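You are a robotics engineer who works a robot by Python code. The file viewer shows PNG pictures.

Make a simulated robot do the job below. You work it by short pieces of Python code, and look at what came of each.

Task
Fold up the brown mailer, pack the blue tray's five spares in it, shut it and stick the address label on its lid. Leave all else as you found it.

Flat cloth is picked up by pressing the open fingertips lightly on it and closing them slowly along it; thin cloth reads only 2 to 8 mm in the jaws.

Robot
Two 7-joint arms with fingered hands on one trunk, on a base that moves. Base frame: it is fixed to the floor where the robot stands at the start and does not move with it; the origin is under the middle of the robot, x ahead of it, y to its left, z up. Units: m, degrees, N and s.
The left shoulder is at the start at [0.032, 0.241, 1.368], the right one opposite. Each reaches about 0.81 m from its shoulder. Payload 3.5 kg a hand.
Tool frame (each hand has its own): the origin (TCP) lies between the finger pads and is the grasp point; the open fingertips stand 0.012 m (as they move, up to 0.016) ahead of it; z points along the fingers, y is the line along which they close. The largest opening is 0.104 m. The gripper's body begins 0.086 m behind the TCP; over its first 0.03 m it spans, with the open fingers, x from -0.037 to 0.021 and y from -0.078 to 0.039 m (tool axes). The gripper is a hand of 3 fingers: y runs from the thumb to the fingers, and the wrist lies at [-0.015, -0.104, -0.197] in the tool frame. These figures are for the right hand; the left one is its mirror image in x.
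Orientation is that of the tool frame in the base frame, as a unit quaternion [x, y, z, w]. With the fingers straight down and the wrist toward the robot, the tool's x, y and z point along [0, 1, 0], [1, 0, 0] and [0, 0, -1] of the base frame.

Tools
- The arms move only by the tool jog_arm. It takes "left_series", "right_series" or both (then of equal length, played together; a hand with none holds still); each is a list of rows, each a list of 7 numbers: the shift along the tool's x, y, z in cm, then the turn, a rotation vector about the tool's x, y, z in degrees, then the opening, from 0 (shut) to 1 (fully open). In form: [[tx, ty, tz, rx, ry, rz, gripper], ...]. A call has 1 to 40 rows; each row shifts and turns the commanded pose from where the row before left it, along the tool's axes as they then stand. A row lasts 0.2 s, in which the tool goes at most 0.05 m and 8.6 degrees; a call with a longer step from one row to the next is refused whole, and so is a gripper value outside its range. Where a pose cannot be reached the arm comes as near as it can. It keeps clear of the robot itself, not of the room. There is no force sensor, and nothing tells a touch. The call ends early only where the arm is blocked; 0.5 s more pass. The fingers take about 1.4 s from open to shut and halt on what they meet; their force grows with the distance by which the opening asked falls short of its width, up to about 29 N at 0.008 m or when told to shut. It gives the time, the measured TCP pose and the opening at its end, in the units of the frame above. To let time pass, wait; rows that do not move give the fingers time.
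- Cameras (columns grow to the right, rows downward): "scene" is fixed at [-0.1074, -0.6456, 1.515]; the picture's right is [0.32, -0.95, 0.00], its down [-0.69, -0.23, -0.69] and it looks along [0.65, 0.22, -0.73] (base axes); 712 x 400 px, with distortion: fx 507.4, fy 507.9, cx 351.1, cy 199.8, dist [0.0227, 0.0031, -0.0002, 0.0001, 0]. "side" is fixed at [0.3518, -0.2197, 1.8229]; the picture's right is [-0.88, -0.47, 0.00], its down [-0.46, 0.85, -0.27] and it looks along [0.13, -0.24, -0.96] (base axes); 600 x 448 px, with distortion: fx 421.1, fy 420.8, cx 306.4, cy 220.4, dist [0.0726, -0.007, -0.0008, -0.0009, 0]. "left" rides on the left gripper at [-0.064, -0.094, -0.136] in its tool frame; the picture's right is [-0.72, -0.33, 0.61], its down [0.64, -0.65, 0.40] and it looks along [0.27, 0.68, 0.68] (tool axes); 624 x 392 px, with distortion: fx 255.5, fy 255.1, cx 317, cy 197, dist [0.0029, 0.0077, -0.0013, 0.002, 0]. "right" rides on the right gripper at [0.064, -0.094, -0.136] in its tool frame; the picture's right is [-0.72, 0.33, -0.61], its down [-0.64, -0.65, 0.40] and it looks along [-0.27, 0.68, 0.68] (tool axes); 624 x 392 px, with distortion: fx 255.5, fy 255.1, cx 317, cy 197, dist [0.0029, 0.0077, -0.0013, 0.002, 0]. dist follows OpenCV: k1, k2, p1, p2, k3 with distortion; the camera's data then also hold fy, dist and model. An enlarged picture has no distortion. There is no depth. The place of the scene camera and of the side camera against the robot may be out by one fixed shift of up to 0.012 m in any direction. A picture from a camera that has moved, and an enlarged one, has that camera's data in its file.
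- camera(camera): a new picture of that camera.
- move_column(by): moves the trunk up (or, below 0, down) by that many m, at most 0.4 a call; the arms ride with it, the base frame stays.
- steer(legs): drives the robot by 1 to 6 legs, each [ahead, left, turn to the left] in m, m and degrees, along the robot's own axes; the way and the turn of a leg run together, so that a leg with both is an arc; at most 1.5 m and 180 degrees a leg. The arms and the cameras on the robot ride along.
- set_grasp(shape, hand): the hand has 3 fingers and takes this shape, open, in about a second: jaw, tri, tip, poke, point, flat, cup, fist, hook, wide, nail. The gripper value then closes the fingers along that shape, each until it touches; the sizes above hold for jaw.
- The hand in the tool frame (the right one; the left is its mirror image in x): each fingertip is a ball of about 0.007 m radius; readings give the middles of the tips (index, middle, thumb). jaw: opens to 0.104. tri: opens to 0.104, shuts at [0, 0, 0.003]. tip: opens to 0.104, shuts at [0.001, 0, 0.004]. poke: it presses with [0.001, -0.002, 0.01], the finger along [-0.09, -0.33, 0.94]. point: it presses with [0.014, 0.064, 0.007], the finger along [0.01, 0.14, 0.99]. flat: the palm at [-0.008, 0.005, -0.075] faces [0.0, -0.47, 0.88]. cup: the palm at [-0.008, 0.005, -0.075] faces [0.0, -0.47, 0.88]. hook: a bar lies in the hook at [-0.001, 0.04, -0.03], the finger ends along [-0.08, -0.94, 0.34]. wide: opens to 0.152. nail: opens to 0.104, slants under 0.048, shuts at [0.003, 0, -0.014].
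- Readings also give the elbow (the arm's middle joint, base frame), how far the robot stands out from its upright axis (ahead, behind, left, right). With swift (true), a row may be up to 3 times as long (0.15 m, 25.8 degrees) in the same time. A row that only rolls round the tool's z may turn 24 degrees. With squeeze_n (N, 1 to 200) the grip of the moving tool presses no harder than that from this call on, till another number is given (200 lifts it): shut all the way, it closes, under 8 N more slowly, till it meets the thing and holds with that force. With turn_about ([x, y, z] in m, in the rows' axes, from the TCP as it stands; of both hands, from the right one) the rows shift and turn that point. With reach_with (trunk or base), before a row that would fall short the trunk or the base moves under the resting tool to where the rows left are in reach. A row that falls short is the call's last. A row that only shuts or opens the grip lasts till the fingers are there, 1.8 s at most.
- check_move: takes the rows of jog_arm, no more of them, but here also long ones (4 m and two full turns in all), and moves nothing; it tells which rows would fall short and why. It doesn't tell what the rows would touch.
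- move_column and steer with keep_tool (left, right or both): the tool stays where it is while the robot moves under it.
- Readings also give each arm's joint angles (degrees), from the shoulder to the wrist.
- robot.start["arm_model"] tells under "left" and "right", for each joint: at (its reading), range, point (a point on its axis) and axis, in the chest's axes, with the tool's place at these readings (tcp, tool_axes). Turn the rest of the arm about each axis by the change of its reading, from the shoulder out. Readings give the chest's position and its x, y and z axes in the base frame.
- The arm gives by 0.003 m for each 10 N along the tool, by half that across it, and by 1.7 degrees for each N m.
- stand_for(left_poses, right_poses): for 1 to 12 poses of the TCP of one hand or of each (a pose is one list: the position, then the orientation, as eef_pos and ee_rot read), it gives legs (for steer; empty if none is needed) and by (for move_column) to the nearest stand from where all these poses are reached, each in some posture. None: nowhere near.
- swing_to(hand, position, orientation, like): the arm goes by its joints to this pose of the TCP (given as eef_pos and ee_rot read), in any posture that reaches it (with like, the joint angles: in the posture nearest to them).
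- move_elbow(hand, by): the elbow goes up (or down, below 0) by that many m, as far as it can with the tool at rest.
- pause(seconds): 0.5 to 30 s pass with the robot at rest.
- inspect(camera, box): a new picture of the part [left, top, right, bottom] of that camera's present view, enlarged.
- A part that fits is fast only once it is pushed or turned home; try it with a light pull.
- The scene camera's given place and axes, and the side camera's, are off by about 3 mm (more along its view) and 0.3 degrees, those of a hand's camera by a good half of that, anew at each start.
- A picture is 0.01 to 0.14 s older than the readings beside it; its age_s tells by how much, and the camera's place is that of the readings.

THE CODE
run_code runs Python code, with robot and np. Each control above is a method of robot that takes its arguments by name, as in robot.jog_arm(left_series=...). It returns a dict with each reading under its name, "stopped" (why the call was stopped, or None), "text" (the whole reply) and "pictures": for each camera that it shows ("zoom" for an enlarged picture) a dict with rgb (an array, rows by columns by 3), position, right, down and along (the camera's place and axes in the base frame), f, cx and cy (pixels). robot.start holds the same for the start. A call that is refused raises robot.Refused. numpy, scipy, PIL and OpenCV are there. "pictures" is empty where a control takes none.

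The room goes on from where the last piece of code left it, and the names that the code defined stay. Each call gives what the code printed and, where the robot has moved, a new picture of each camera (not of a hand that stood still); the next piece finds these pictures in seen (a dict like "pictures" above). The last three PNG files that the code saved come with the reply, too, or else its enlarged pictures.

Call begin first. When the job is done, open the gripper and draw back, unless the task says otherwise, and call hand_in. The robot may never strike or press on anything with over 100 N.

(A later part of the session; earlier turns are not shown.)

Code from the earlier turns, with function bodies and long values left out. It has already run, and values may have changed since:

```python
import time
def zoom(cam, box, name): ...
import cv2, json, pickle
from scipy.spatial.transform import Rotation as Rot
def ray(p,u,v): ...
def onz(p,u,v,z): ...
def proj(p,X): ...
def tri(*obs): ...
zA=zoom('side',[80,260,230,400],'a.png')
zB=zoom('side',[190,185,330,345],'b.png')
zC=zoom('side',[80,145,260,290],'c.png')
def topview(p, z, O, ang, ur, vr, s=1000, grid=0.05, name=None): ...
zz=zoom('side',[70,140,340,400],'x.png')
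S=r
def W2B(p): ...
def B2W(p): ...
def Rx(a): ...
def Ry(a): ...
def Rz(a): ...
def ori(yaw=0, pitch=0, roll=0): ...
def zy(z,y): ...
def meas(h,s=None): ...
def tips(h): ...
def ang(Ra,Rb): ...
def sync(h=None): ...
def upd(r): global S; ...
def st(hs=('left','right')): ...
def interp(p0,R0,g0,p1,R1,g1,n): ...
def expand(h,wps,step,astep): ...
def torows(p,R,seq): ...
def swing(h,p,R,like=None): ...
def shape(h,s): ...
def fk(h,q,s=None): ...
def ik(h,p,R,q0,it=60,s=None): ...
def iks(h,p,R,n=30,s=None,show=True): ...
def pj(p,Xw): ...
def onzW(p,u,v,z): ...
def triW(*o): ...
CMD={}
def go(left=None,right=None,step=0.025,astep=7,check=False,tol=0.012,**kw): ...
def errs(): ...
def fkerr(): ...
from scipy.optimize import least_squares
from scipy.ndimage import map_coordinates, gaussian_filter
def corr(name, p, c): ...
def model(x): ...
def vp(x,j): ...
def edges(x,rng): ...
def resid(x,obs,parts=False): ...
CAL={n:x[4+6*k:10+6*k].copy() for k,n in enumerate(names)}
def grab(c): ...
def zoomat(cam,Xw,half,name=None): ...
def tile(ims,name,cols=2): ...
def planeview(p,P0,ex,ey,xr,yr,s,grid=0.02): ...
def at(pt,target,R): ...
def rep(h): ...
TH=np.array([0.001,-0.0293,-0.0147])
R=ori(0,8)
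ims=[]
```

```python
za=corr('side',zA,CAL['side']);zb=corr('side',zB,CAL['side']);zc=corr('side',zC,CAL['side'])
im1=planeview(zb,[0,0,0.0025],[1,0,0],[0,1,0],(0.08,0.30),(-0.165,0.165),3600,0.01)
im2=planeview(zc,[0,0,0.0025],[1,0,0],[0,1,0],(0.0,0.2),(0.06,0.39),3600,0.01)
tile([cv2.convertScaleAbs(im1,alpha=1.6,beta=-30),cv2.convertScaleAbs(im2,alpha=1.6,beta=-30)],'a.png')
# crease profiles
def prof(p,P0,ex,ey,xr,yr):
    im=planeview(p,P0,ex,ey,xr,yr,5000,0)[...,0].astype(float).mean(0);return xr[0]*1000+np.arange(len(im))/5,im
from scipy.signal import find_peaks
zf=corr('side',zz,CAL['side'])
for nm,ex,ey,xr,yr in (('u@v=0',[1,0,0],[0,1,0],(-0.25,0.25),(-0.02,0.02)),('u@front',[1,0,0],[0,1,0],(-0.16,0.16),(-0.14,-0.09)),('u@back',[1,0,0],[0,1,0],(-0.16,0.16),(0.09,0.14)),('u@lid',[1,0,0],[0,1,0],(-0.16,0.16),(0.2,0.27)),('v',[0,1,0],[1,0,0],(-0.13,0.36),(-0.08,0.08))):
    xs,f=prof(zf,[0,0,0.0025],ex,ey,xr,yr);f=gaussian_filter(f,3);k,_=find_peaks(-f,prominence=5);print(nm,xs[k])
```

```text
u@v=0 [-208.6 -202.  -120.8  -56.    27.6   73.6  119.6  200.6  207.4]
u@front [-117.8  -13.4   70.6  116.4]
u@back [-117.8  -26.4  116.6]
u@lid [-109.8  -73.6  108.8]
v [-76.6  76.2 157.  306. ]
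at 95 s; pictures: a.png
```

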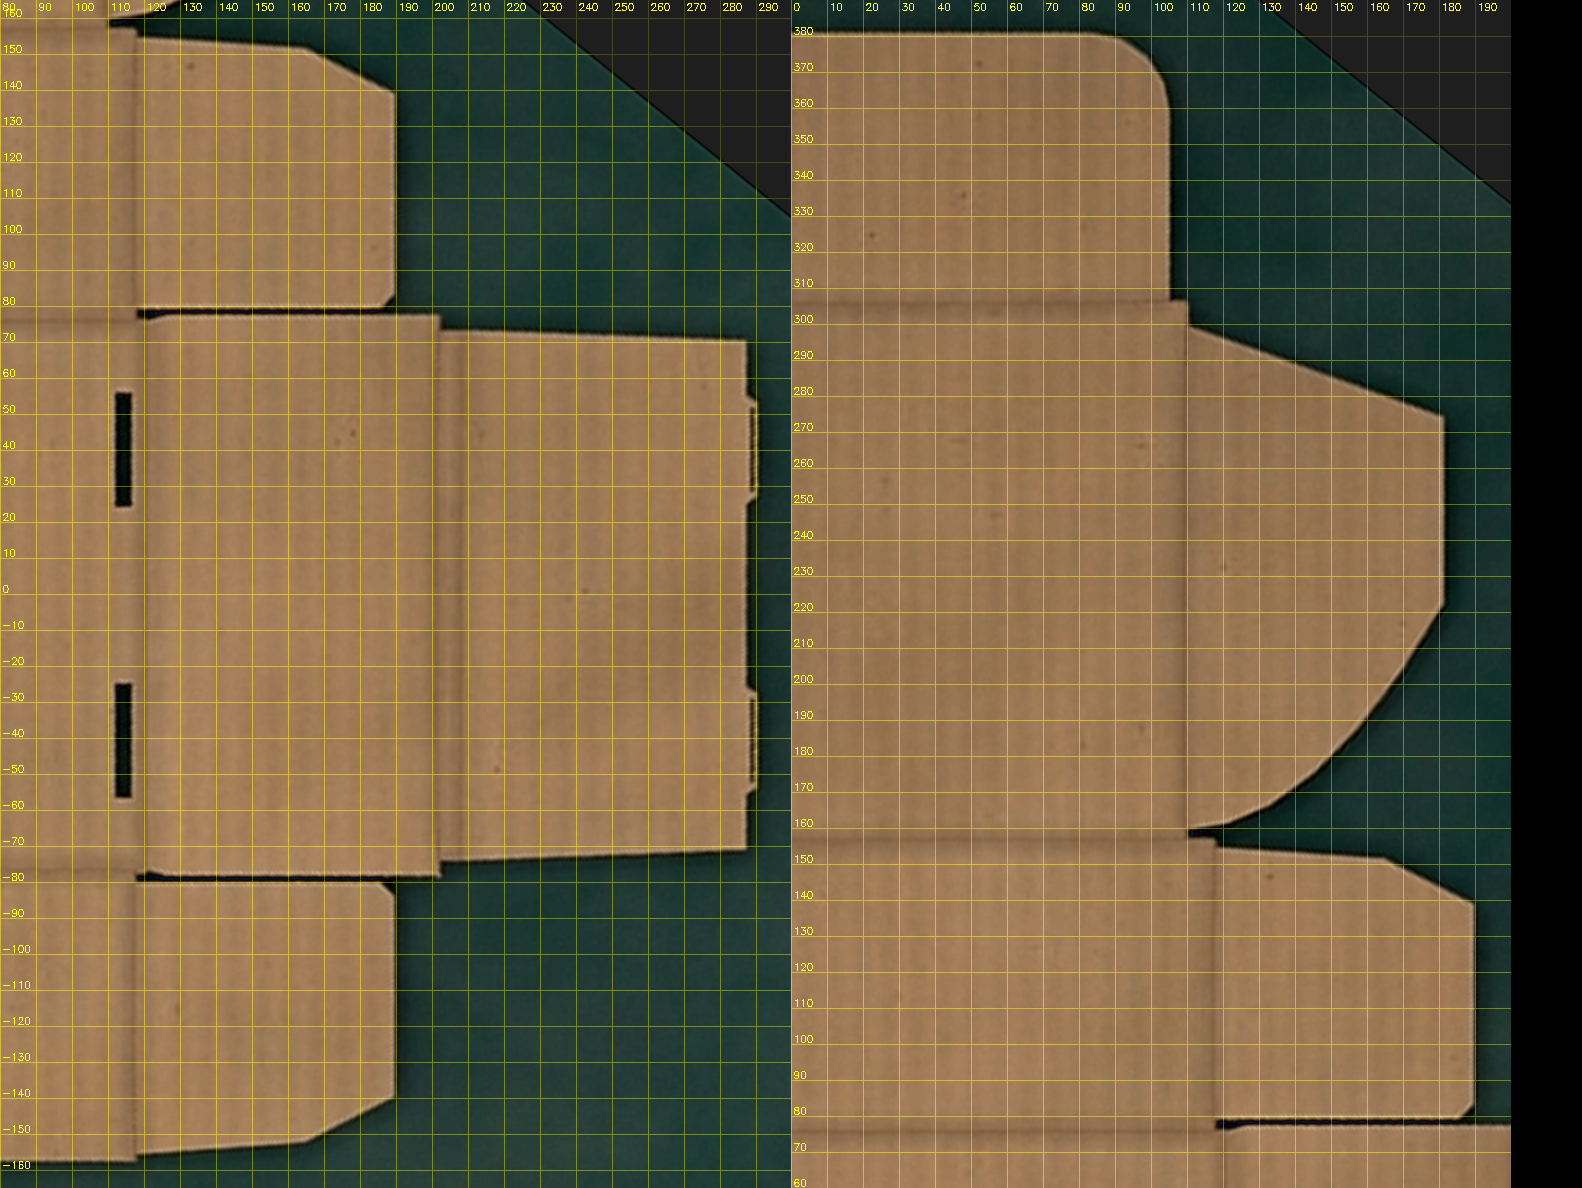

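```python
lib3=r'''
from matplotlib.path import Path as MPath
''' if False else ''
lib3+=r'''
T=0.003;ZM=0.001   # board thickness, mid-plane height
def mir(P): return [(-a,b) for a,b in P][::-1]
def sym(P): return P+mir(P)
PAN={}
def addp(n,par,hp,ax,poly): PAN[n]=dict(par=par,hp=np.array([hp[0],hp[1],0])/1000,ax=np.array([ax[0],ax[1],0.]),poly=np.c_[np.array(poly,float),np.zeros(len(poly))]/1000)
addp('floor',None,(0,0),(1,0),sym([(120.2,-76.4),(120.2,76.4)]))
addp('F','floor',(0,-76.4),(-1,0),sym([(0.1,-147),(7,-150),(10,-157.3),(117.2,-157.3),(117.2,-76.4)]))
addp('B','floor',(0,76.4),(1,0),sym([(117.2,76.4),(117.2,157)]))
addp('lid','B',(0,157),(1,0),sym([(109.3,157),(109.3,306.2)]))
addp('tuck','lid',(0,306.2),(1,0),sym([(104.8,306.2),(104.8,360),(103,369),(99,375),(93,379.5),(84,381.5)]))
for s,nm in ((1,'R'),(-1,'L')):
    f=(lambda P:P) if s>0 else mir
    addp('eF'+nm,'F',(s*117.2,0),(0,-s),f([(117.2,-155.2),(165,-152),(189.4,-139.5),(189.4,-83.5),(186,-80),(117.2,-80)]))
    addp('eB'+nm,'B',(s*117.2,0),(0,-s),f([(117.2,80),(186,80),(189.4,83.5),(189.4,139.5),(165,152),(117.2,155.2)]))
    addp('S'+nm,'floor',(s*120.2,0),(0,-s),f([(120.2,-77.8),(201.3,-77.8),(201.3,77.8),(120.2,77.8)]))
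    addp('P'+nm,'S'+nm,(s*201.3,0),(0,-s),f([(201.3,-74),(208,-74),(208,74),(201.3,74)]))
    addp('I'+nm,'P'+nm,(s*208,0),(0,-s),f([(208,-74),(286.9,-71),(286.9,-55.5),(290.5,-53.5),(290.5,-27),(286.9,-25),(286.9,25),(290.5,27),(290.5,53.5),(286.9,55.5),(286.9,71),(208,74)]))
    addp('W'+nm,'lid',(s*109.3,0),(0,-s),f([(109.3,160),(121,161.5),(133,166.5),(145,175.5),(158,188.5),(170,204),(181.5,222.5),(181.5,274.5),(109.3,299.5)]))
SLOT=[np.array([(s*111.7,t*24.5,0),(s*116.5,t*24.5,0),(s*116.5,t*56.3,0),(s*111.7,t*56.3,0)])/1000 for s in(1,-1) for t in(1,-1)]
def frames(b):
    Fr={}
    for n,P in PAN.items():
        if P['par'] is None: Fr[n]=(Rz(b['th'])@Rx(b.get('rx',0))@Ry(b.get('ry',0)),np.array([b['u']/1000,b['v']/1000,ZM+b.get('z',0)/1000]))
        else:
            R,t=Fr[P['par']];Ri=Rot.from_rotvec(P['ax']*np.radians(b.get(n,0))).as_matrix()
            Fr[n]=(R@Ri,t+R@(P['hp']-Ri@P['hp']))
    return Fr
def bpt(n,pt,b=None):
    R,t=frames(b or BOX)[n];return R@(np.array(pt,float)/1000)+t
def bx(p,b=None):
    b=b or BOX;return Rz(b['th'])@(np.array(p,float)/1000)+np.array([b['u']/1000,b['v']/1000,0])
def bori(yaw=0,pitch=0,roll=0): return ori(yaw+BOX['th'],pitch,roll)
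def inpoly(pts,poly):
    x,y=pts[:,0],pts[:,1];ins=np.zeros(len(pts),bool)
    for a,b in zip(poly,np.roll(poly,-1,0)):
        if a[1]!=b[1]: ins^=((a[1]>y)!=(b[1]>y))&(x<(b[0]-a[0])*(y-a[1])/(b[1]-a[1])+a[0])
    return ins
ES=[]
for n,P in PAN.items():
    for poly in [P['poly']]+(SLOT if n=='floor' else []):
        for a,c in zip(poly,np.roll(poly,-1,0)):
            L=np.linalg.norm(c-a)
            if L<0.001: continue
            k=max(1,int(L/0.005))
            for t in (np.arange(k)+0.5)/k:
                pt=a+(c-a)*t;hinge=False
                for m,Q in PAN.items():
                    if Q['par'] and (m==n or Q['par']==n) and np.linalg.norm(np.cross(pt-Q['hp'],Q['ax']))<1e-4 and abs((c-a)@Q['ax'])>0.99*L: hinge=m
                ES.append((n,pt,(c-a)/L,hinge))
EN=np.array([e[0] for e in ES]);EP=np.array([e[1] for e in ES]);ED=np.array([e[2] for e in ES]);EH=[e[3] for e in ES]
EI={n:np.where(EN==n)[0] for n in PAN}
def epts(b,cam,side=None):
    Fr=frames(b);X=np.zeros_like(EP);D=X.copy();sd={}
    for n,i in EI.items():
        R,t=Fr[n];c=R.T@(cam-t);sg=np.sign(c[2]) if side is None else side[n];sd[n]=sg
        X[i]=(EP[i]+[0,0,sg*T/2])@R.T+t;D[i]=ED[i]@R.T
    return X,D,sd,Fr
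def visible(X,cam,Fr):
    vis=np.ones(len(X),bool)
    for n,(R,t) in Fr.items():
        c=R.T@(cam-t);Y=(X-t)@R;dz=Y[:,2]-c[2]
        s=-c[2]/np.where(abs(dz)<1e-9,1e-9,dz);hit=c+(Y-c)*s[:,None]
        vis&=~((s>0)&(s<1)&((1-s)*np.linalg.norm(Y-c,axis=1)>0.004)&(EN!=n)&inpoly(hit,PAN[n]['poly']))
    return vis
def overlay(p,b=None):
    b=b or BOX;cam=B2W(p['position']);X,D,sd,Fr=epts(b,cam);vis=visible(X,cam,Fr)&((W2B(X)-p['position'])@p['along']>0.03)
    im=np.ascontiguousarray(p['rgb'].copy())
    for a in pj(p,X[vis]):
        if abs(a).max()<2000: cv2.circle(im,(int(a[0]*8),int(a[1]*8)),7,(0,255,255),-1,cv2.LINE_AA,3)
    return im
def iscard(c): return (c[...,0]>c[...,1]*1.13)&(c[...,1]>c[...,2]*1.15)&(c[...,0]>45)
def istable(c): return (c[...,1]>c[...,0]*1.15)&(c[...,2]<c[...,1]*1.02)&(c[...,1]<120)
def fit(ps,keys,b=None,rngs=(0.012,0.006,0.003),verbose=True,sil=False):
    b=dict(b or BOX)
    for rng in rngs:
        obs=[]
        for p in ps:
            cam=B2W(p['position']);X,D,sd,Fr=epts(b,cam);dep=(W2B(X)-p['position'])@p['along']
            ok=visible(X,cam,Fr)&(dep>0.05)&np.array([(h is False) or (abs(b.get(h,0))>35 and not sil) for h in EH])
            i=np.where(ok)[0]
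            if len(i)==0: continue
            a=pj(p,X[i]);t=pj(p,X[i]+0.001*D[i])-a;t/=np.linalg.norm(t,axis=1)[:,None]+1e-9;nr=np.c_[-t[:,1],t[:,0]]
            sc=p['f']/dep[i];ts=np.linspace(-1,1,41);px=a[:,None]+nr[:,None]*(ts[None,:,None]*np.maximum(rng*sc,3)[:,None,None])
            im=cv2.GaussianBlur(p['rgb'].astype(np.float32),(0,0),0.7);H,Wd=im.shape[:2]
            ins=(px[...,0].min(1)>1)&(px[...,0].max(1)<Wd-2)&(px[...,1].min(1)>1)&(px[...,1].max(1)<H-2)
            def samp(q): return cv2.remap(im,q[...,0].astype(np.float32),q[...,1].astype(np.float32),cv2.INTER_LINEAR)
            cp=samp(px+nr[:,None]*1.5);cm=samp(px-nr[:,None]*1.5)
            cl=(iscard(cp)&istable(cm))|(iscard(cm)&istable(cp))
            dark=lambda c:(c.max(-1)<45)
            cl2=(iscard(cp)&(iscard(cm)|dark(cm)))|(iscard(cm)&dark(cp))
            g=abs(samp(px+nr[:,None]*0.5)[...,0]-samp(px-nr[:,None]*0.5)[...,0])
            g=g*(cl*1.0+(0 if sil else 0.7)*(cl2&~cl))*(1-0.4*abs(ts))
            k=g.argmax(1);good=ins&(g.max(1)>3.0)&(k>0)&(k<40)
            obs.append((p,cam,sd,i[good],px[np.arange(len(i)),k][good],nr[good],sc[good]))
        x0=np.array([b.get(k,0) for k in keys],float)
        def res(x):
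            bb=dict(b);bb.update(zip(keys,x));out=[(x-x0)*0.05]
            for p,cam,sd,i,q,nr,sc in obs:
                if len(i): out.append(((pj(p,epts(bb,cam,sd)[0][i])-q)*nr).sum(1)/sc*1000)
            return np.concatenate(out)
        r=least_squares(res,x0,loss='cauchy',f_scale=max(0.7,rng*150),diff_step=None,max_nfev=15);b.update(zip(keys,[float(v) for v in r.x]))
    if verbose: print('fit',{k:round(b[k],1) for k in keys},'n',[len(o[3]) for o in obs],'med %.2f'%np.median(abs(r.fun)))
    return b
def fixed(half=(135,150),c=(0,60,40)):
    return [zoomat('side',bx(c),half[0]*1.3),zoomat('scene',bx(c),half[1])]
def look(keys=None,hands=('left','right'),name='a.png',rngs=(0.012,0.006,0.003),**kw):
    global BOX,LP
    LP=fixed(**kw)+[grab(h) for h in hands]
    if keys: BOX=fit(LP,keys,rngs=rngs)
    tile([overlay(p) for p in LP],name)
'''
exec(lib3)
BOX=dict(u=0,v=3,th=3.5)
t0=time.time();look(['u','v','th','F','z']);print(time.time()-t0)
```

```text
fit {'u': 0.0, 'v': 6.8, 'th': 1.6, 'F': 1.3, 'z': -0.6} n [492, 391, 133, 206] med 0.28
9.275174379348755
at 95 s; pictures: a.png
```

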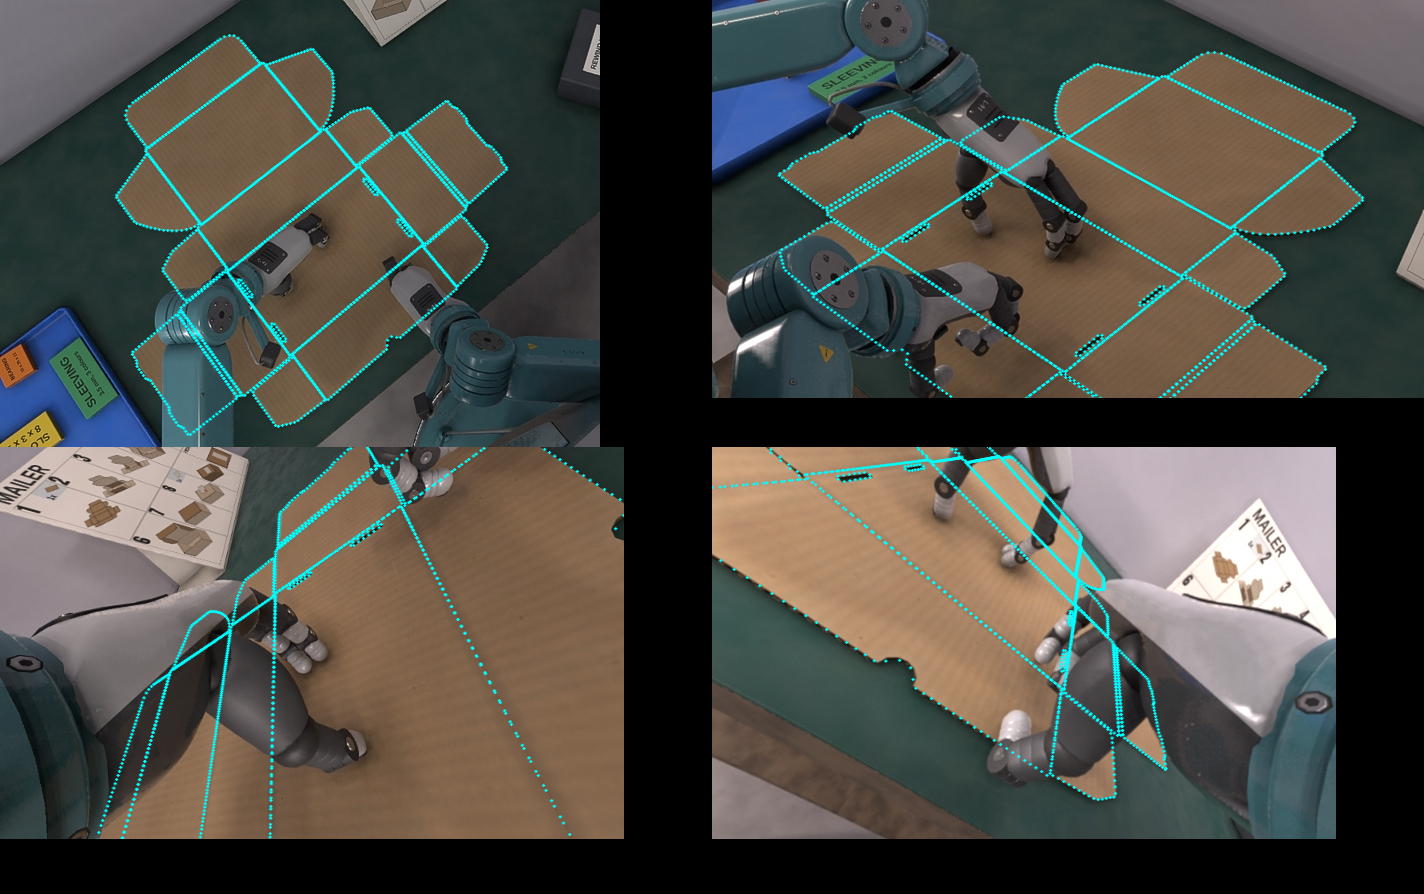

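```python
BOX['F']=0;BOX['z']=0;ZM=0.0005
go(right=[(CMD['right'][0]+[0,0,0.04],None)]);shape('right','jaw')
go(left=[([-0.03,0.02,0.008],None)])
THJ=np.array([0,-0.0595,0.002]);R=bori(0,12)
go(right=[(at(THJ,bx([55,-170,40]),R),R),(at(THJ,bx([55,-170,9]),R),R)]);rep('right')
go(right=[(at(THJ,bx([55,-169,6]),R),R)]);rep('right')
go(right=[(at(THJ,bx([55,-160,6]),R),R)],step=0.004);rep('right')
def arcF(th,r,u=55,off=0):
    a=np.radians(th);return bx([u,-76.4-r*np.cos(a),0.5+r*np.sin(a)])
ims=[zoomat('right',tips('right')[2],110)]
for th in (5,12,20):
    e=arcF(th,78)
    go(right=[(at(THJ,e+[0,-0.0057,0.0055],R),R)],step=0.004);rep('right');ims.append(zoomat('right',tips('right')[2],110))
tile(ims,'b.png');look(['u','v','th','F'])
```

```text
right err [-1.  -1.3 -2.2] rot [ 0.1 -0.6 -0.4] tips [[49.5, -52.3, 28.9], [66.9, -46.6, 29.5], [59.0, -163.4, 6.8]] w 0.103
right err [-1.4 -0.1 -0.6] rot [ 0.1 -0.6 -0.4] tips [[49.1, -50.1, 27.5], [66.4, -44.5, 28.1], [58.5, -161.2, 5.4]] w 0.103
right err [ 0.  -1.1  1.2] rot [ 0.2 -0.5 -0.3] tips [[50.2, -42.1, 29.4], [67.5, -36.5, 29.9], [59.1, -153.7, 7.2]] w 0.103
right err [ 0.2 -0.6  0.3] rot [ 0.1 -0.6 -0.4] tips [[50.3, -41.4, 35.2], [67.7, -35.8, 35.8], [59.0, -153.0, 13.2]] w 0.103
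right err [-0.3 -0.3  1.1] rot [ 0.2 -0.5 -0.3] tips [[49.7, -39.7, 45.5], [67.1, -34.1, 46.0], [58.6, -151.2, 23.3]] w 0.103
right err [-0.4 -0.9 -0.8] rot [ 0.2 -0.5 -0.3] tips [[49.4, -37.3, 54.1], [66.8, -31.7, 54.6], [58.4, -148.9, 31.9]] w 0.103
fit {'u': -0.0, 'v': 6.8, 'th': 1.6, 'F': 0.4} n [490, 362, 149, 275] med 0.30
at 102 s; pictures: scene, right, side, b.png, a.png
```

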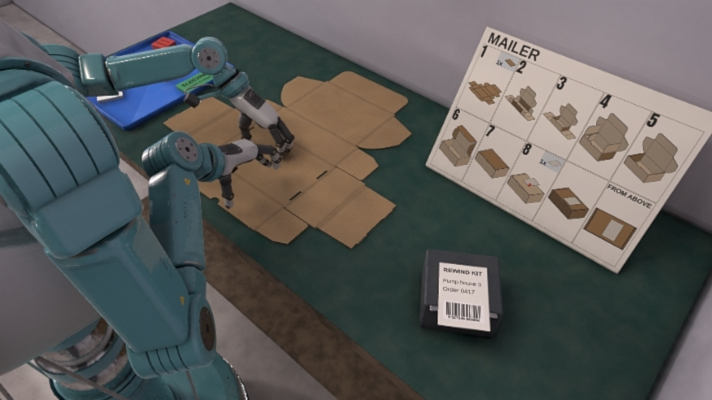

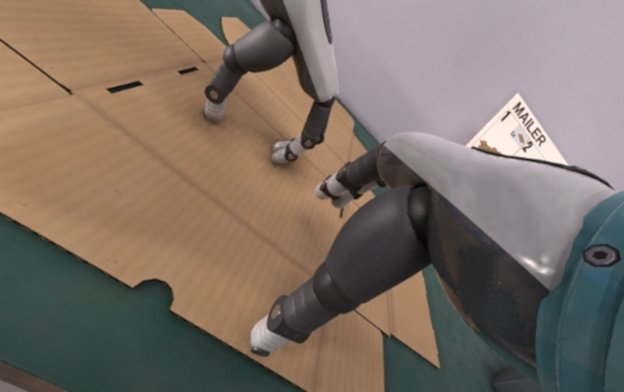

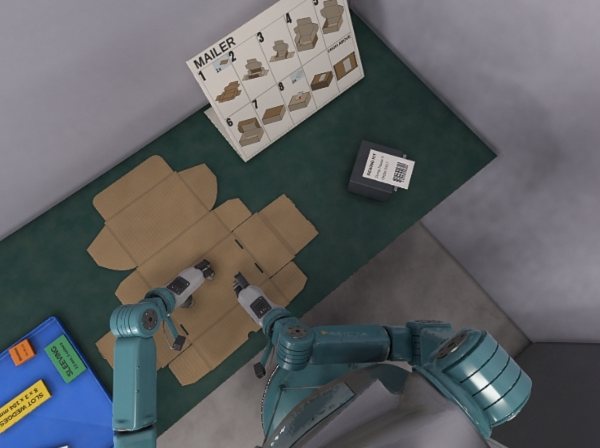

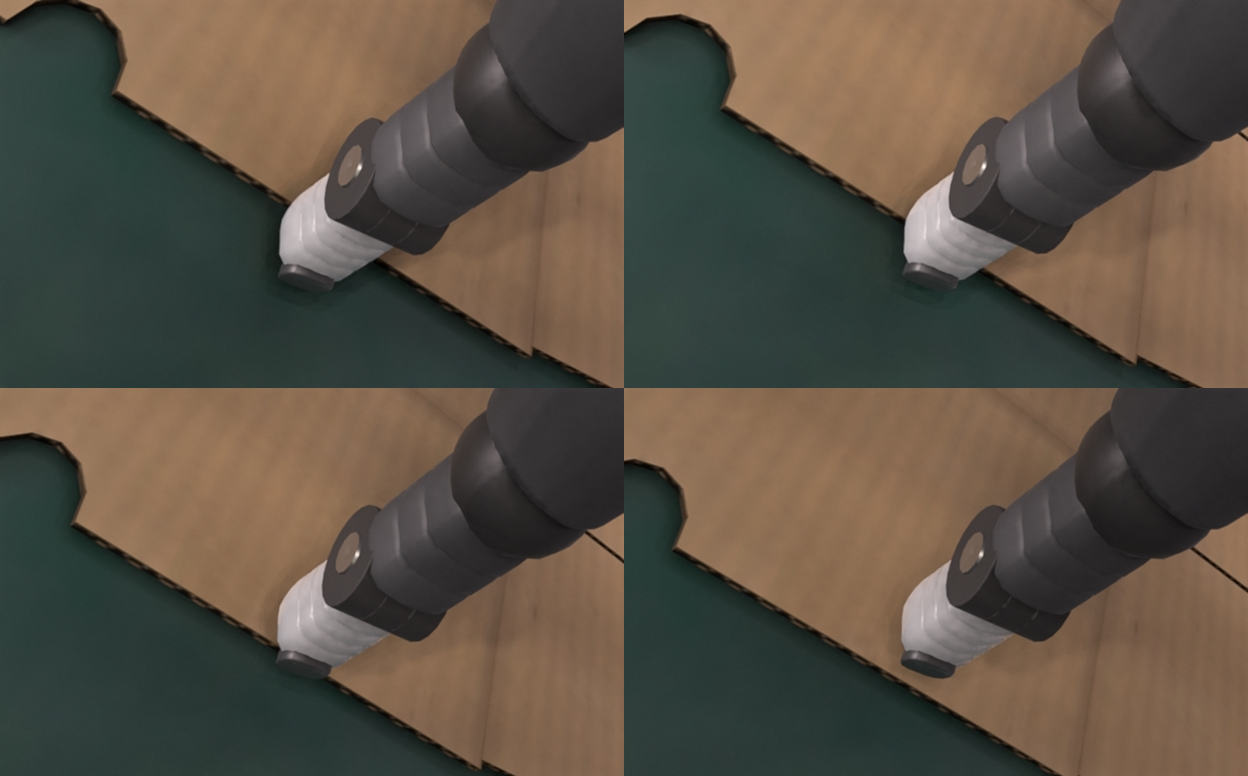

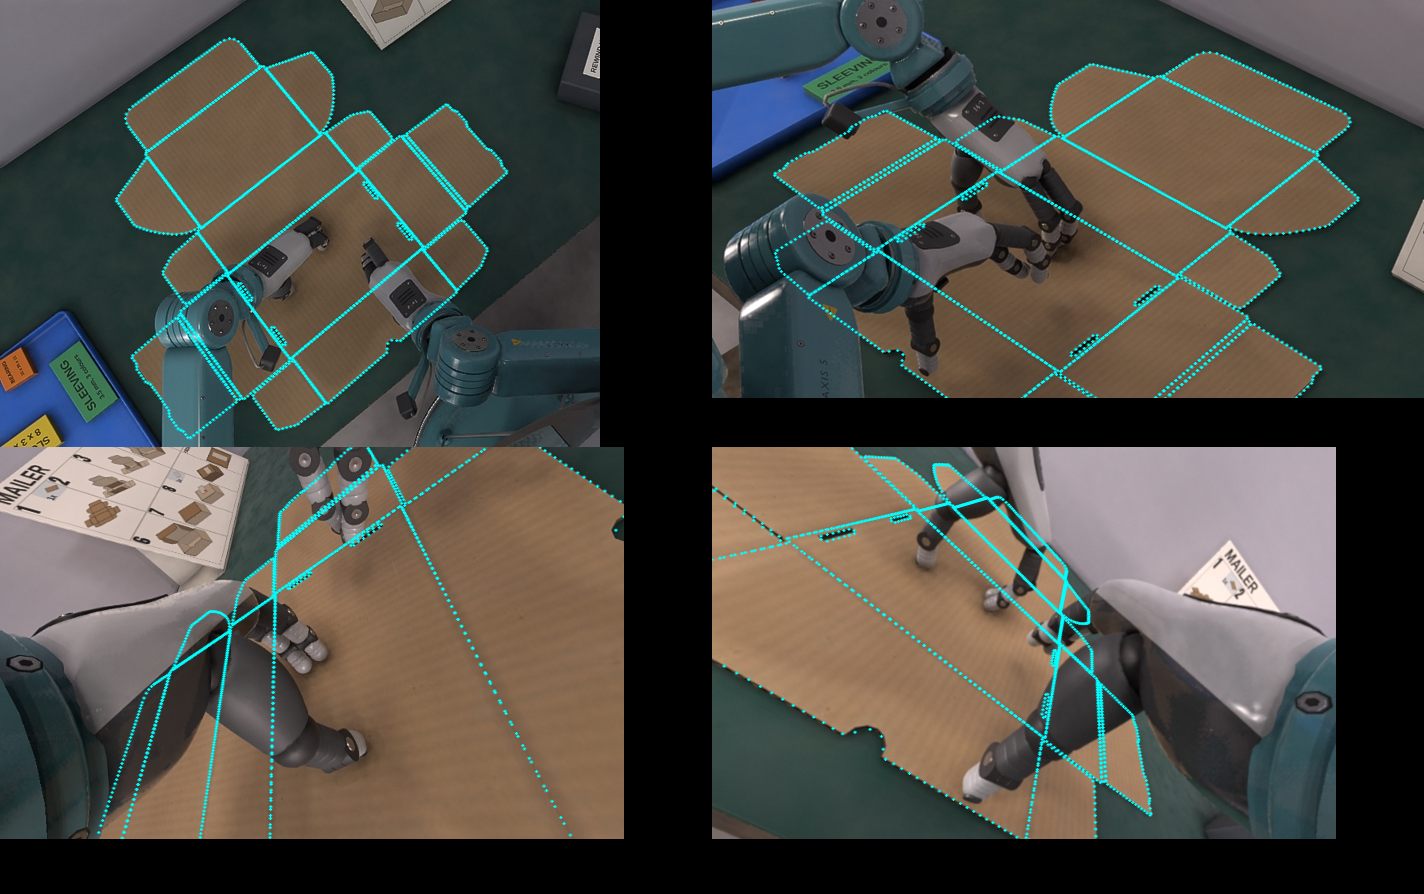

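```python
go(right=[(CMD['right'][0]+[0.03,0,0.05],None,0.6),([0.13,0.02,0.08],ori(60,0)),([0.13,0.02,0.02],None)],left=[([-0.03,0.02,0.0105],None)])
go(right=[([0.13,0.02,0.0100],None)],step=0.005);rep('right');rep('left')
d=np.array([0,-0.035,0])
go(left=[(CMD['left'][0]+d,None)],right=[(CMD['right'][0]+d,None)],step=0.006);rep('right');rep('left')
BOX['v']-=35
look(['u','v','th'],rngs=(0.03,0.012,0.006,0.003))
```

```text
right err [-0.6 -0.8  3.1] rot [-0.  -0.1 -0.5] tips [[94.2, 33.5, 9.6], [102.8, 48.0, 8.8], [162.8, -0.5, 10.9]] w 0.0611
left err [0.1 0.8 2.7] rot [ 0.2 -0.2  0.4] tips [[7.8, 29.2, 9.7], [1.4, 44.6, 10.5], [-65.7, 7.7, 10.5]] w 0.0593
right err [-0.9  0.1  2.6] rot [ 0.4  0.2 -0.1] tips [[93.8, -0.8, 9.4], [100.9, 14.8, 9.2], [162.7, -34.3, 10.1]] w 0.0615
left err [ 2.1 -1.1  1.3] rot [ 0.2 -0.2  0.4] tips [[9.8, -7.7, 8.3], [3.4, 7.7, 9.1], [-63.7, -29.3, 9.1]] w 0.0594
fit {'u': 0.0, 'v': 6.7, 'th': 1.6} n [498, 385, 146, 222] med 0.24
at 108 s; pictures: scene, right, left, side, a.png
```

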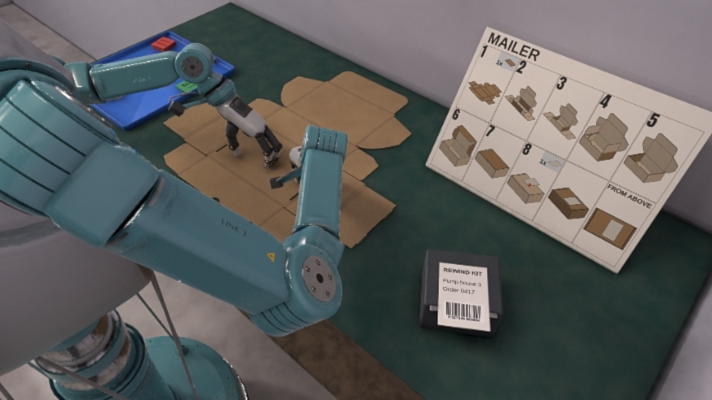

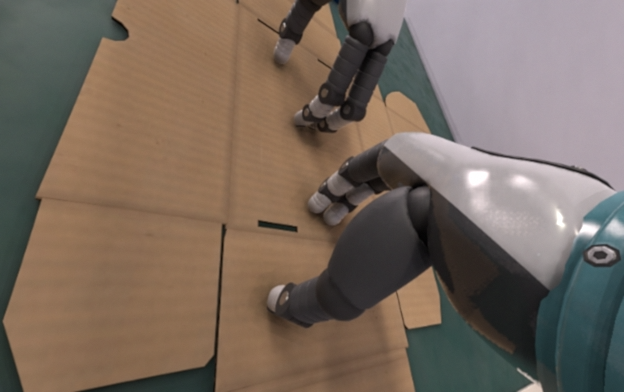

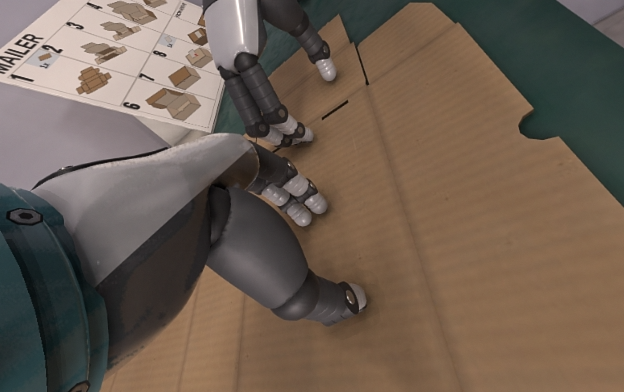

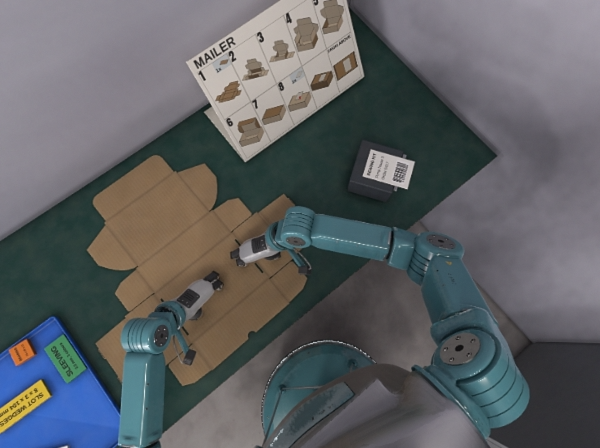

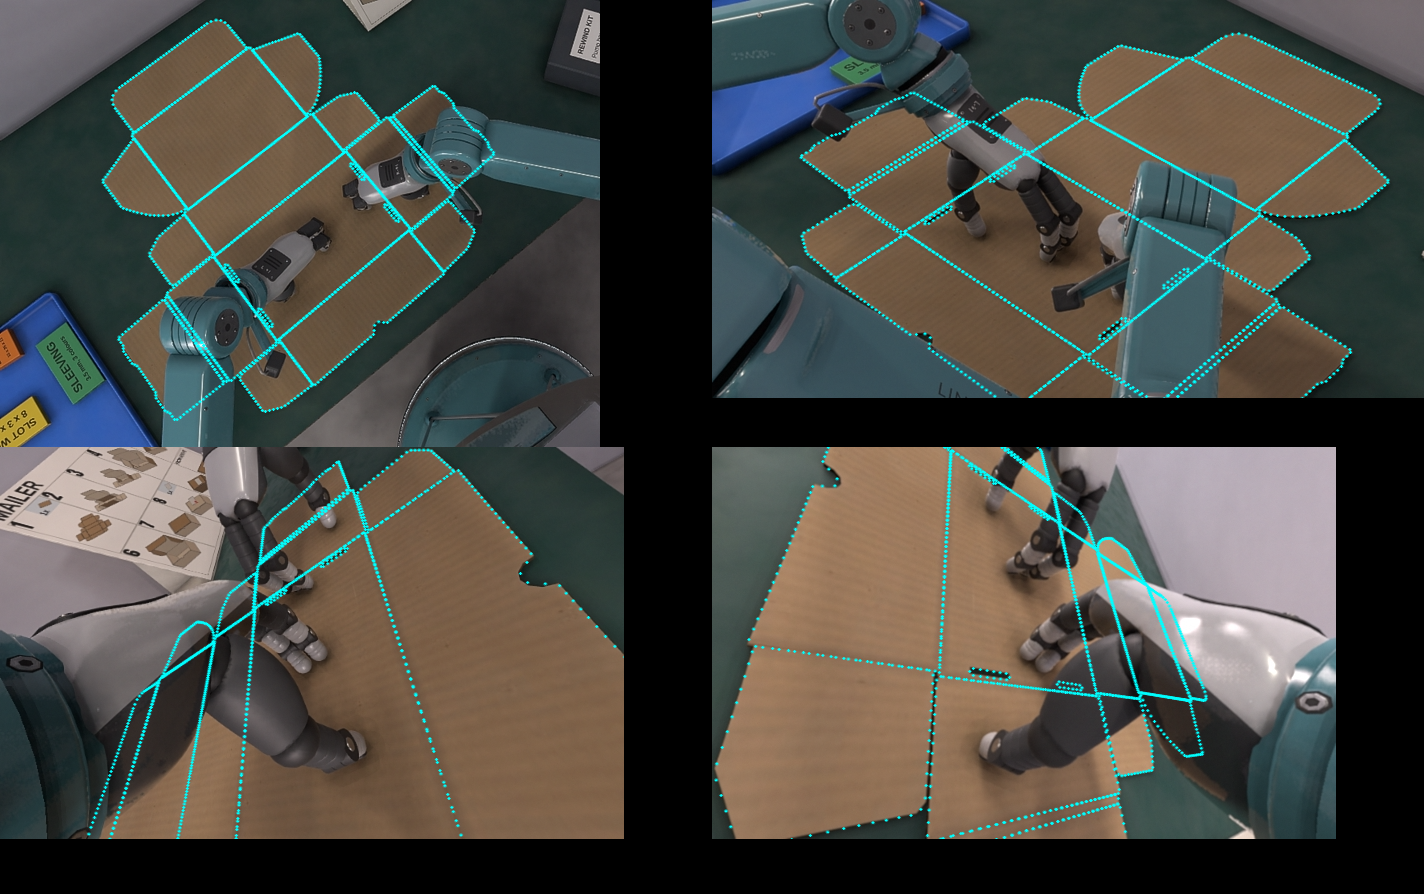

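```python
def up(h,dz,g=None): return (CMD[h][0]+[0,0,dz],None,g)
FJ=lambda h,g:np.array([-0.0025 if h=='right' else 0.0025,0.007+0.052*g,0.0035])
R=ori(0,-10)
pl=bx([-245,90,0]);pr=bx([245,90,0])
go(left=[up('left',0.06),(at(FJ('left',.6),pl+[0,0,0.05],R),R)],right=[up('right',0.06),(at(FJ('right',.6),pr+[0,0,0.05],R),R)])
go(left=[(at(FJ('left',.6),pl+[0,0,0.005],R),R)],right=[(at(FJ('right',.6),pr+[0,0,0.005],R),R)],step=0.012);rep('left');rep('right');st()
go(left=[(at(FJ('left',.6),[-0.245,0.030,0.005],R),R)],right=[(at(FJ('right',.6),[0.245,0.030,0.005],R),R)],step=0.006);rep('left');rep('right')
BOX.update(v=-48,th=0)
look(['u','v','th'],rngs=(0.03,0.012,0.006,0.003))
```

```text
left err [0.6 1.5 1.5] rot [0.1 0.1 0.1] tips [[-239.1, 91.4, 6.5], [-255.8, 90.8, 7.3], [-244.3, 15.7, 20.2]] w 0.0606
right err [ 0.2 -1.5  0.1] rot [ 0.3 -0.3 -0.3] tips [[234.7, 101.6, 5.5], [251.6, 102.2, 5.4], [239.9, 26.4, 19.5]] w 0.0609
left p [-244.3   54.3   16.6] err [0.6 1.5 1.5] rot [0.1 0.1 0.1] w 60.6 jaw q [ 29  22 -21  87  19 -75  19] elb [-335 -281  203]
right p [240.1  65.1  15.2] err [ 0.2 -1.5  0.1] rot [ 0.3 -0.3 -0.3] w 60.9 jaw q [ 36  27 -36  84  24 -72  30] elb [ 367 -258  223]
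left err [-0.6  1.2  1.6] rot [ 0.5  0.1 -0.1] tips [[-237.8, 31.3, 6.8], [-254.8, 30.0, 6.1], [-243.3, -44.5, 20.1]] w 0.0605
right err [-0.2 -0.9  3.5] rot [ 0.3 -0.3 -0.2] tips [[234.9, 29.8, 7.9], [253.8, 29.2, 8.8], [242.2, -46.5, 22.9]] w 0.0611
fit {'u': 0.2, 'v': -44.9, 'th': -0.1} n [461, 356, 126, 128] med 0.29
at 116 s; pictures: scene, right, left, side, a.png
```

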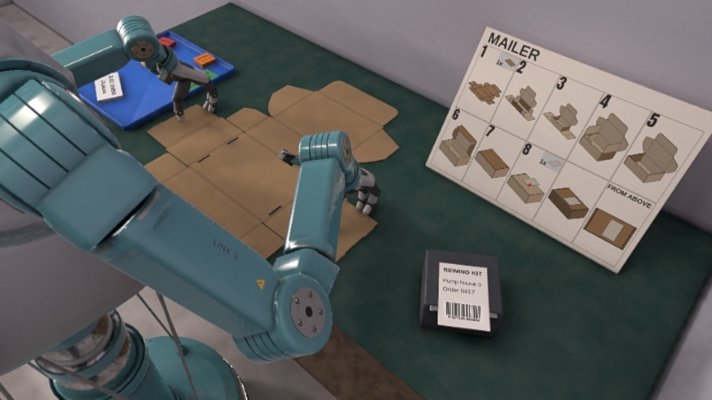

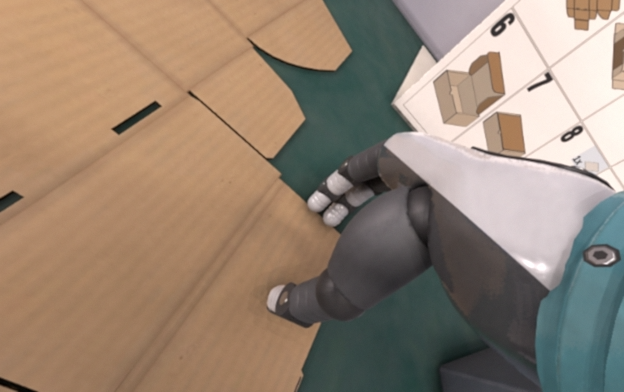

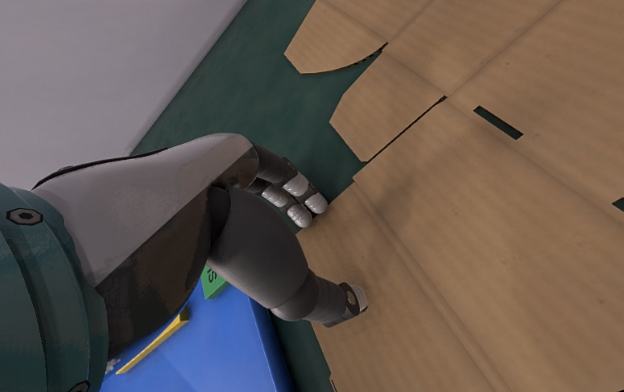

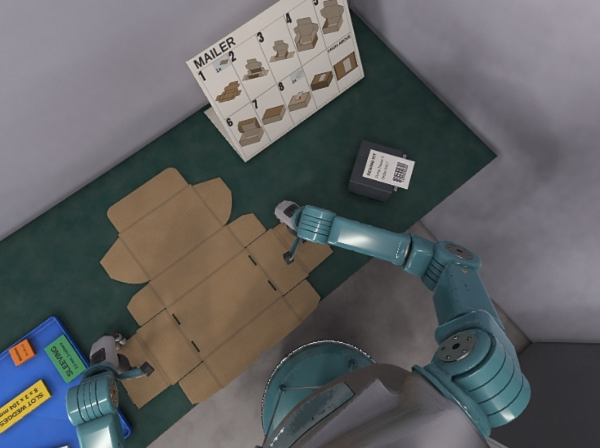

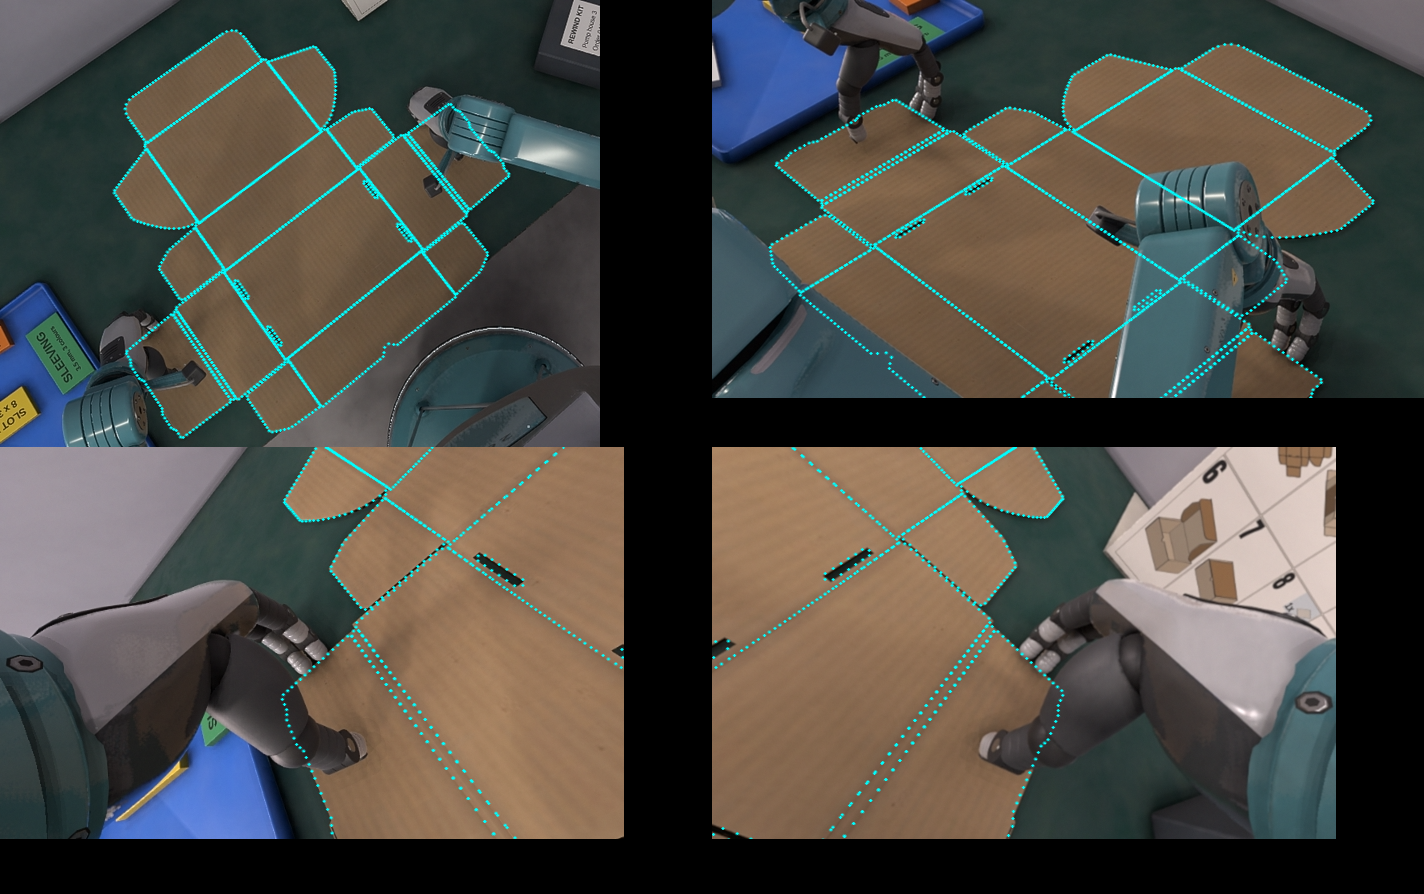

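```python
go(left=[(CMD['left'][0]+[0,0.01,0.004],None),up('left',0.04)],right=[(CMD['right'][0]+[0,0.01,0.004],None),up('right',0.04)],step=0.012)
shape('left','nail');shape('right','nail')
IX=np.array([0,0.028,-0.014]);R=ori(0,-7)
go(left=[(at(IX,[-0.245,0.042,0.04],R),R,0.4),(None,None,None,3)],right=[(at(IX,[0.245,0.042,0.04],R),R,0.4)])
go(left=[(at(IX,[-0.245,0.042,0.0055],R),R)],right=[(at(IX,[0.245,0.042,0.0055],R),R)],step=0.01);rep('left');rep('right')
go(left=[(at(IX,[-0.245,0.016,0.0055],R),R)],right=[(at(IX,[0.245,0.016,0.0055],R),R)],step=0.005);rep('left');rep('right')
BOX.update(v=-62,th=0)
look(['u','v','th'],rngs=(0.012,0.006,0.003))
sd=corr('side',robot.start['pictures']['side'],CAL['side'])
im=planeview(sd,[0,0,-0.001],[0,1,0],[1,0,0],(-0.24,-0.16),(0.25,0.45),5000,0).astype(float);f=(im[...,1]-im[...,0]).mean(0);print('edge',-240+np.argmax(np.gradient(gaussian_filter(f,4)))/5)
im=planeview(sd,[0,0,-0.001],[0,1,0],[1,0,0],(-0.24,-0.16),(-0.1,0.1),5000,0).astype(float);f=(im[...,1]-im[...,0]).mean(0);print('edge',-240+np.argmax(np.gradient(gaussian_filter(f,4)))/5)
```

```text
left err [-1.   1.   1.7] rot [-0.2  0.2  0.1] tips [[-245.6, 43.1, 7.2], [-255.2, 16.4, 43.6], [-245.2, -12.9, 15.9]] w 0.0419
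right err [ 0.4 -1.5  1.6] rot [-0.3 -0.4 -0.1] tips [[244.1, 38.5, 7.1], [254.1, 13.1, 43.1], [244.8, -15.8, 14.5]] w 0.0416
left err [-0.9 -0.   2. ] rot [-0.2  0.2  0.1] tips [[-245.5, 16.1, 7.5], [-255.1, -10.6, 43.9], [-245.1, -39.8, 16.2]] w 0.042
right err [-0.7 -0.8  0.3] rot [-0.1 -0.3 -0.3] tips [[243.2, 15.5, 5.6], [253.0, -12.4, 41.8], [243.5, -41.2, 13.1]] w 0.0422
fit {'u': -0.0, 'v': -62.0, 'th': -0.2} n [457, 344, 123, 120] med 0.20
edge -190.0
edge -190.0
at 123 s; pictures: scene, right, left, side, a.png
```

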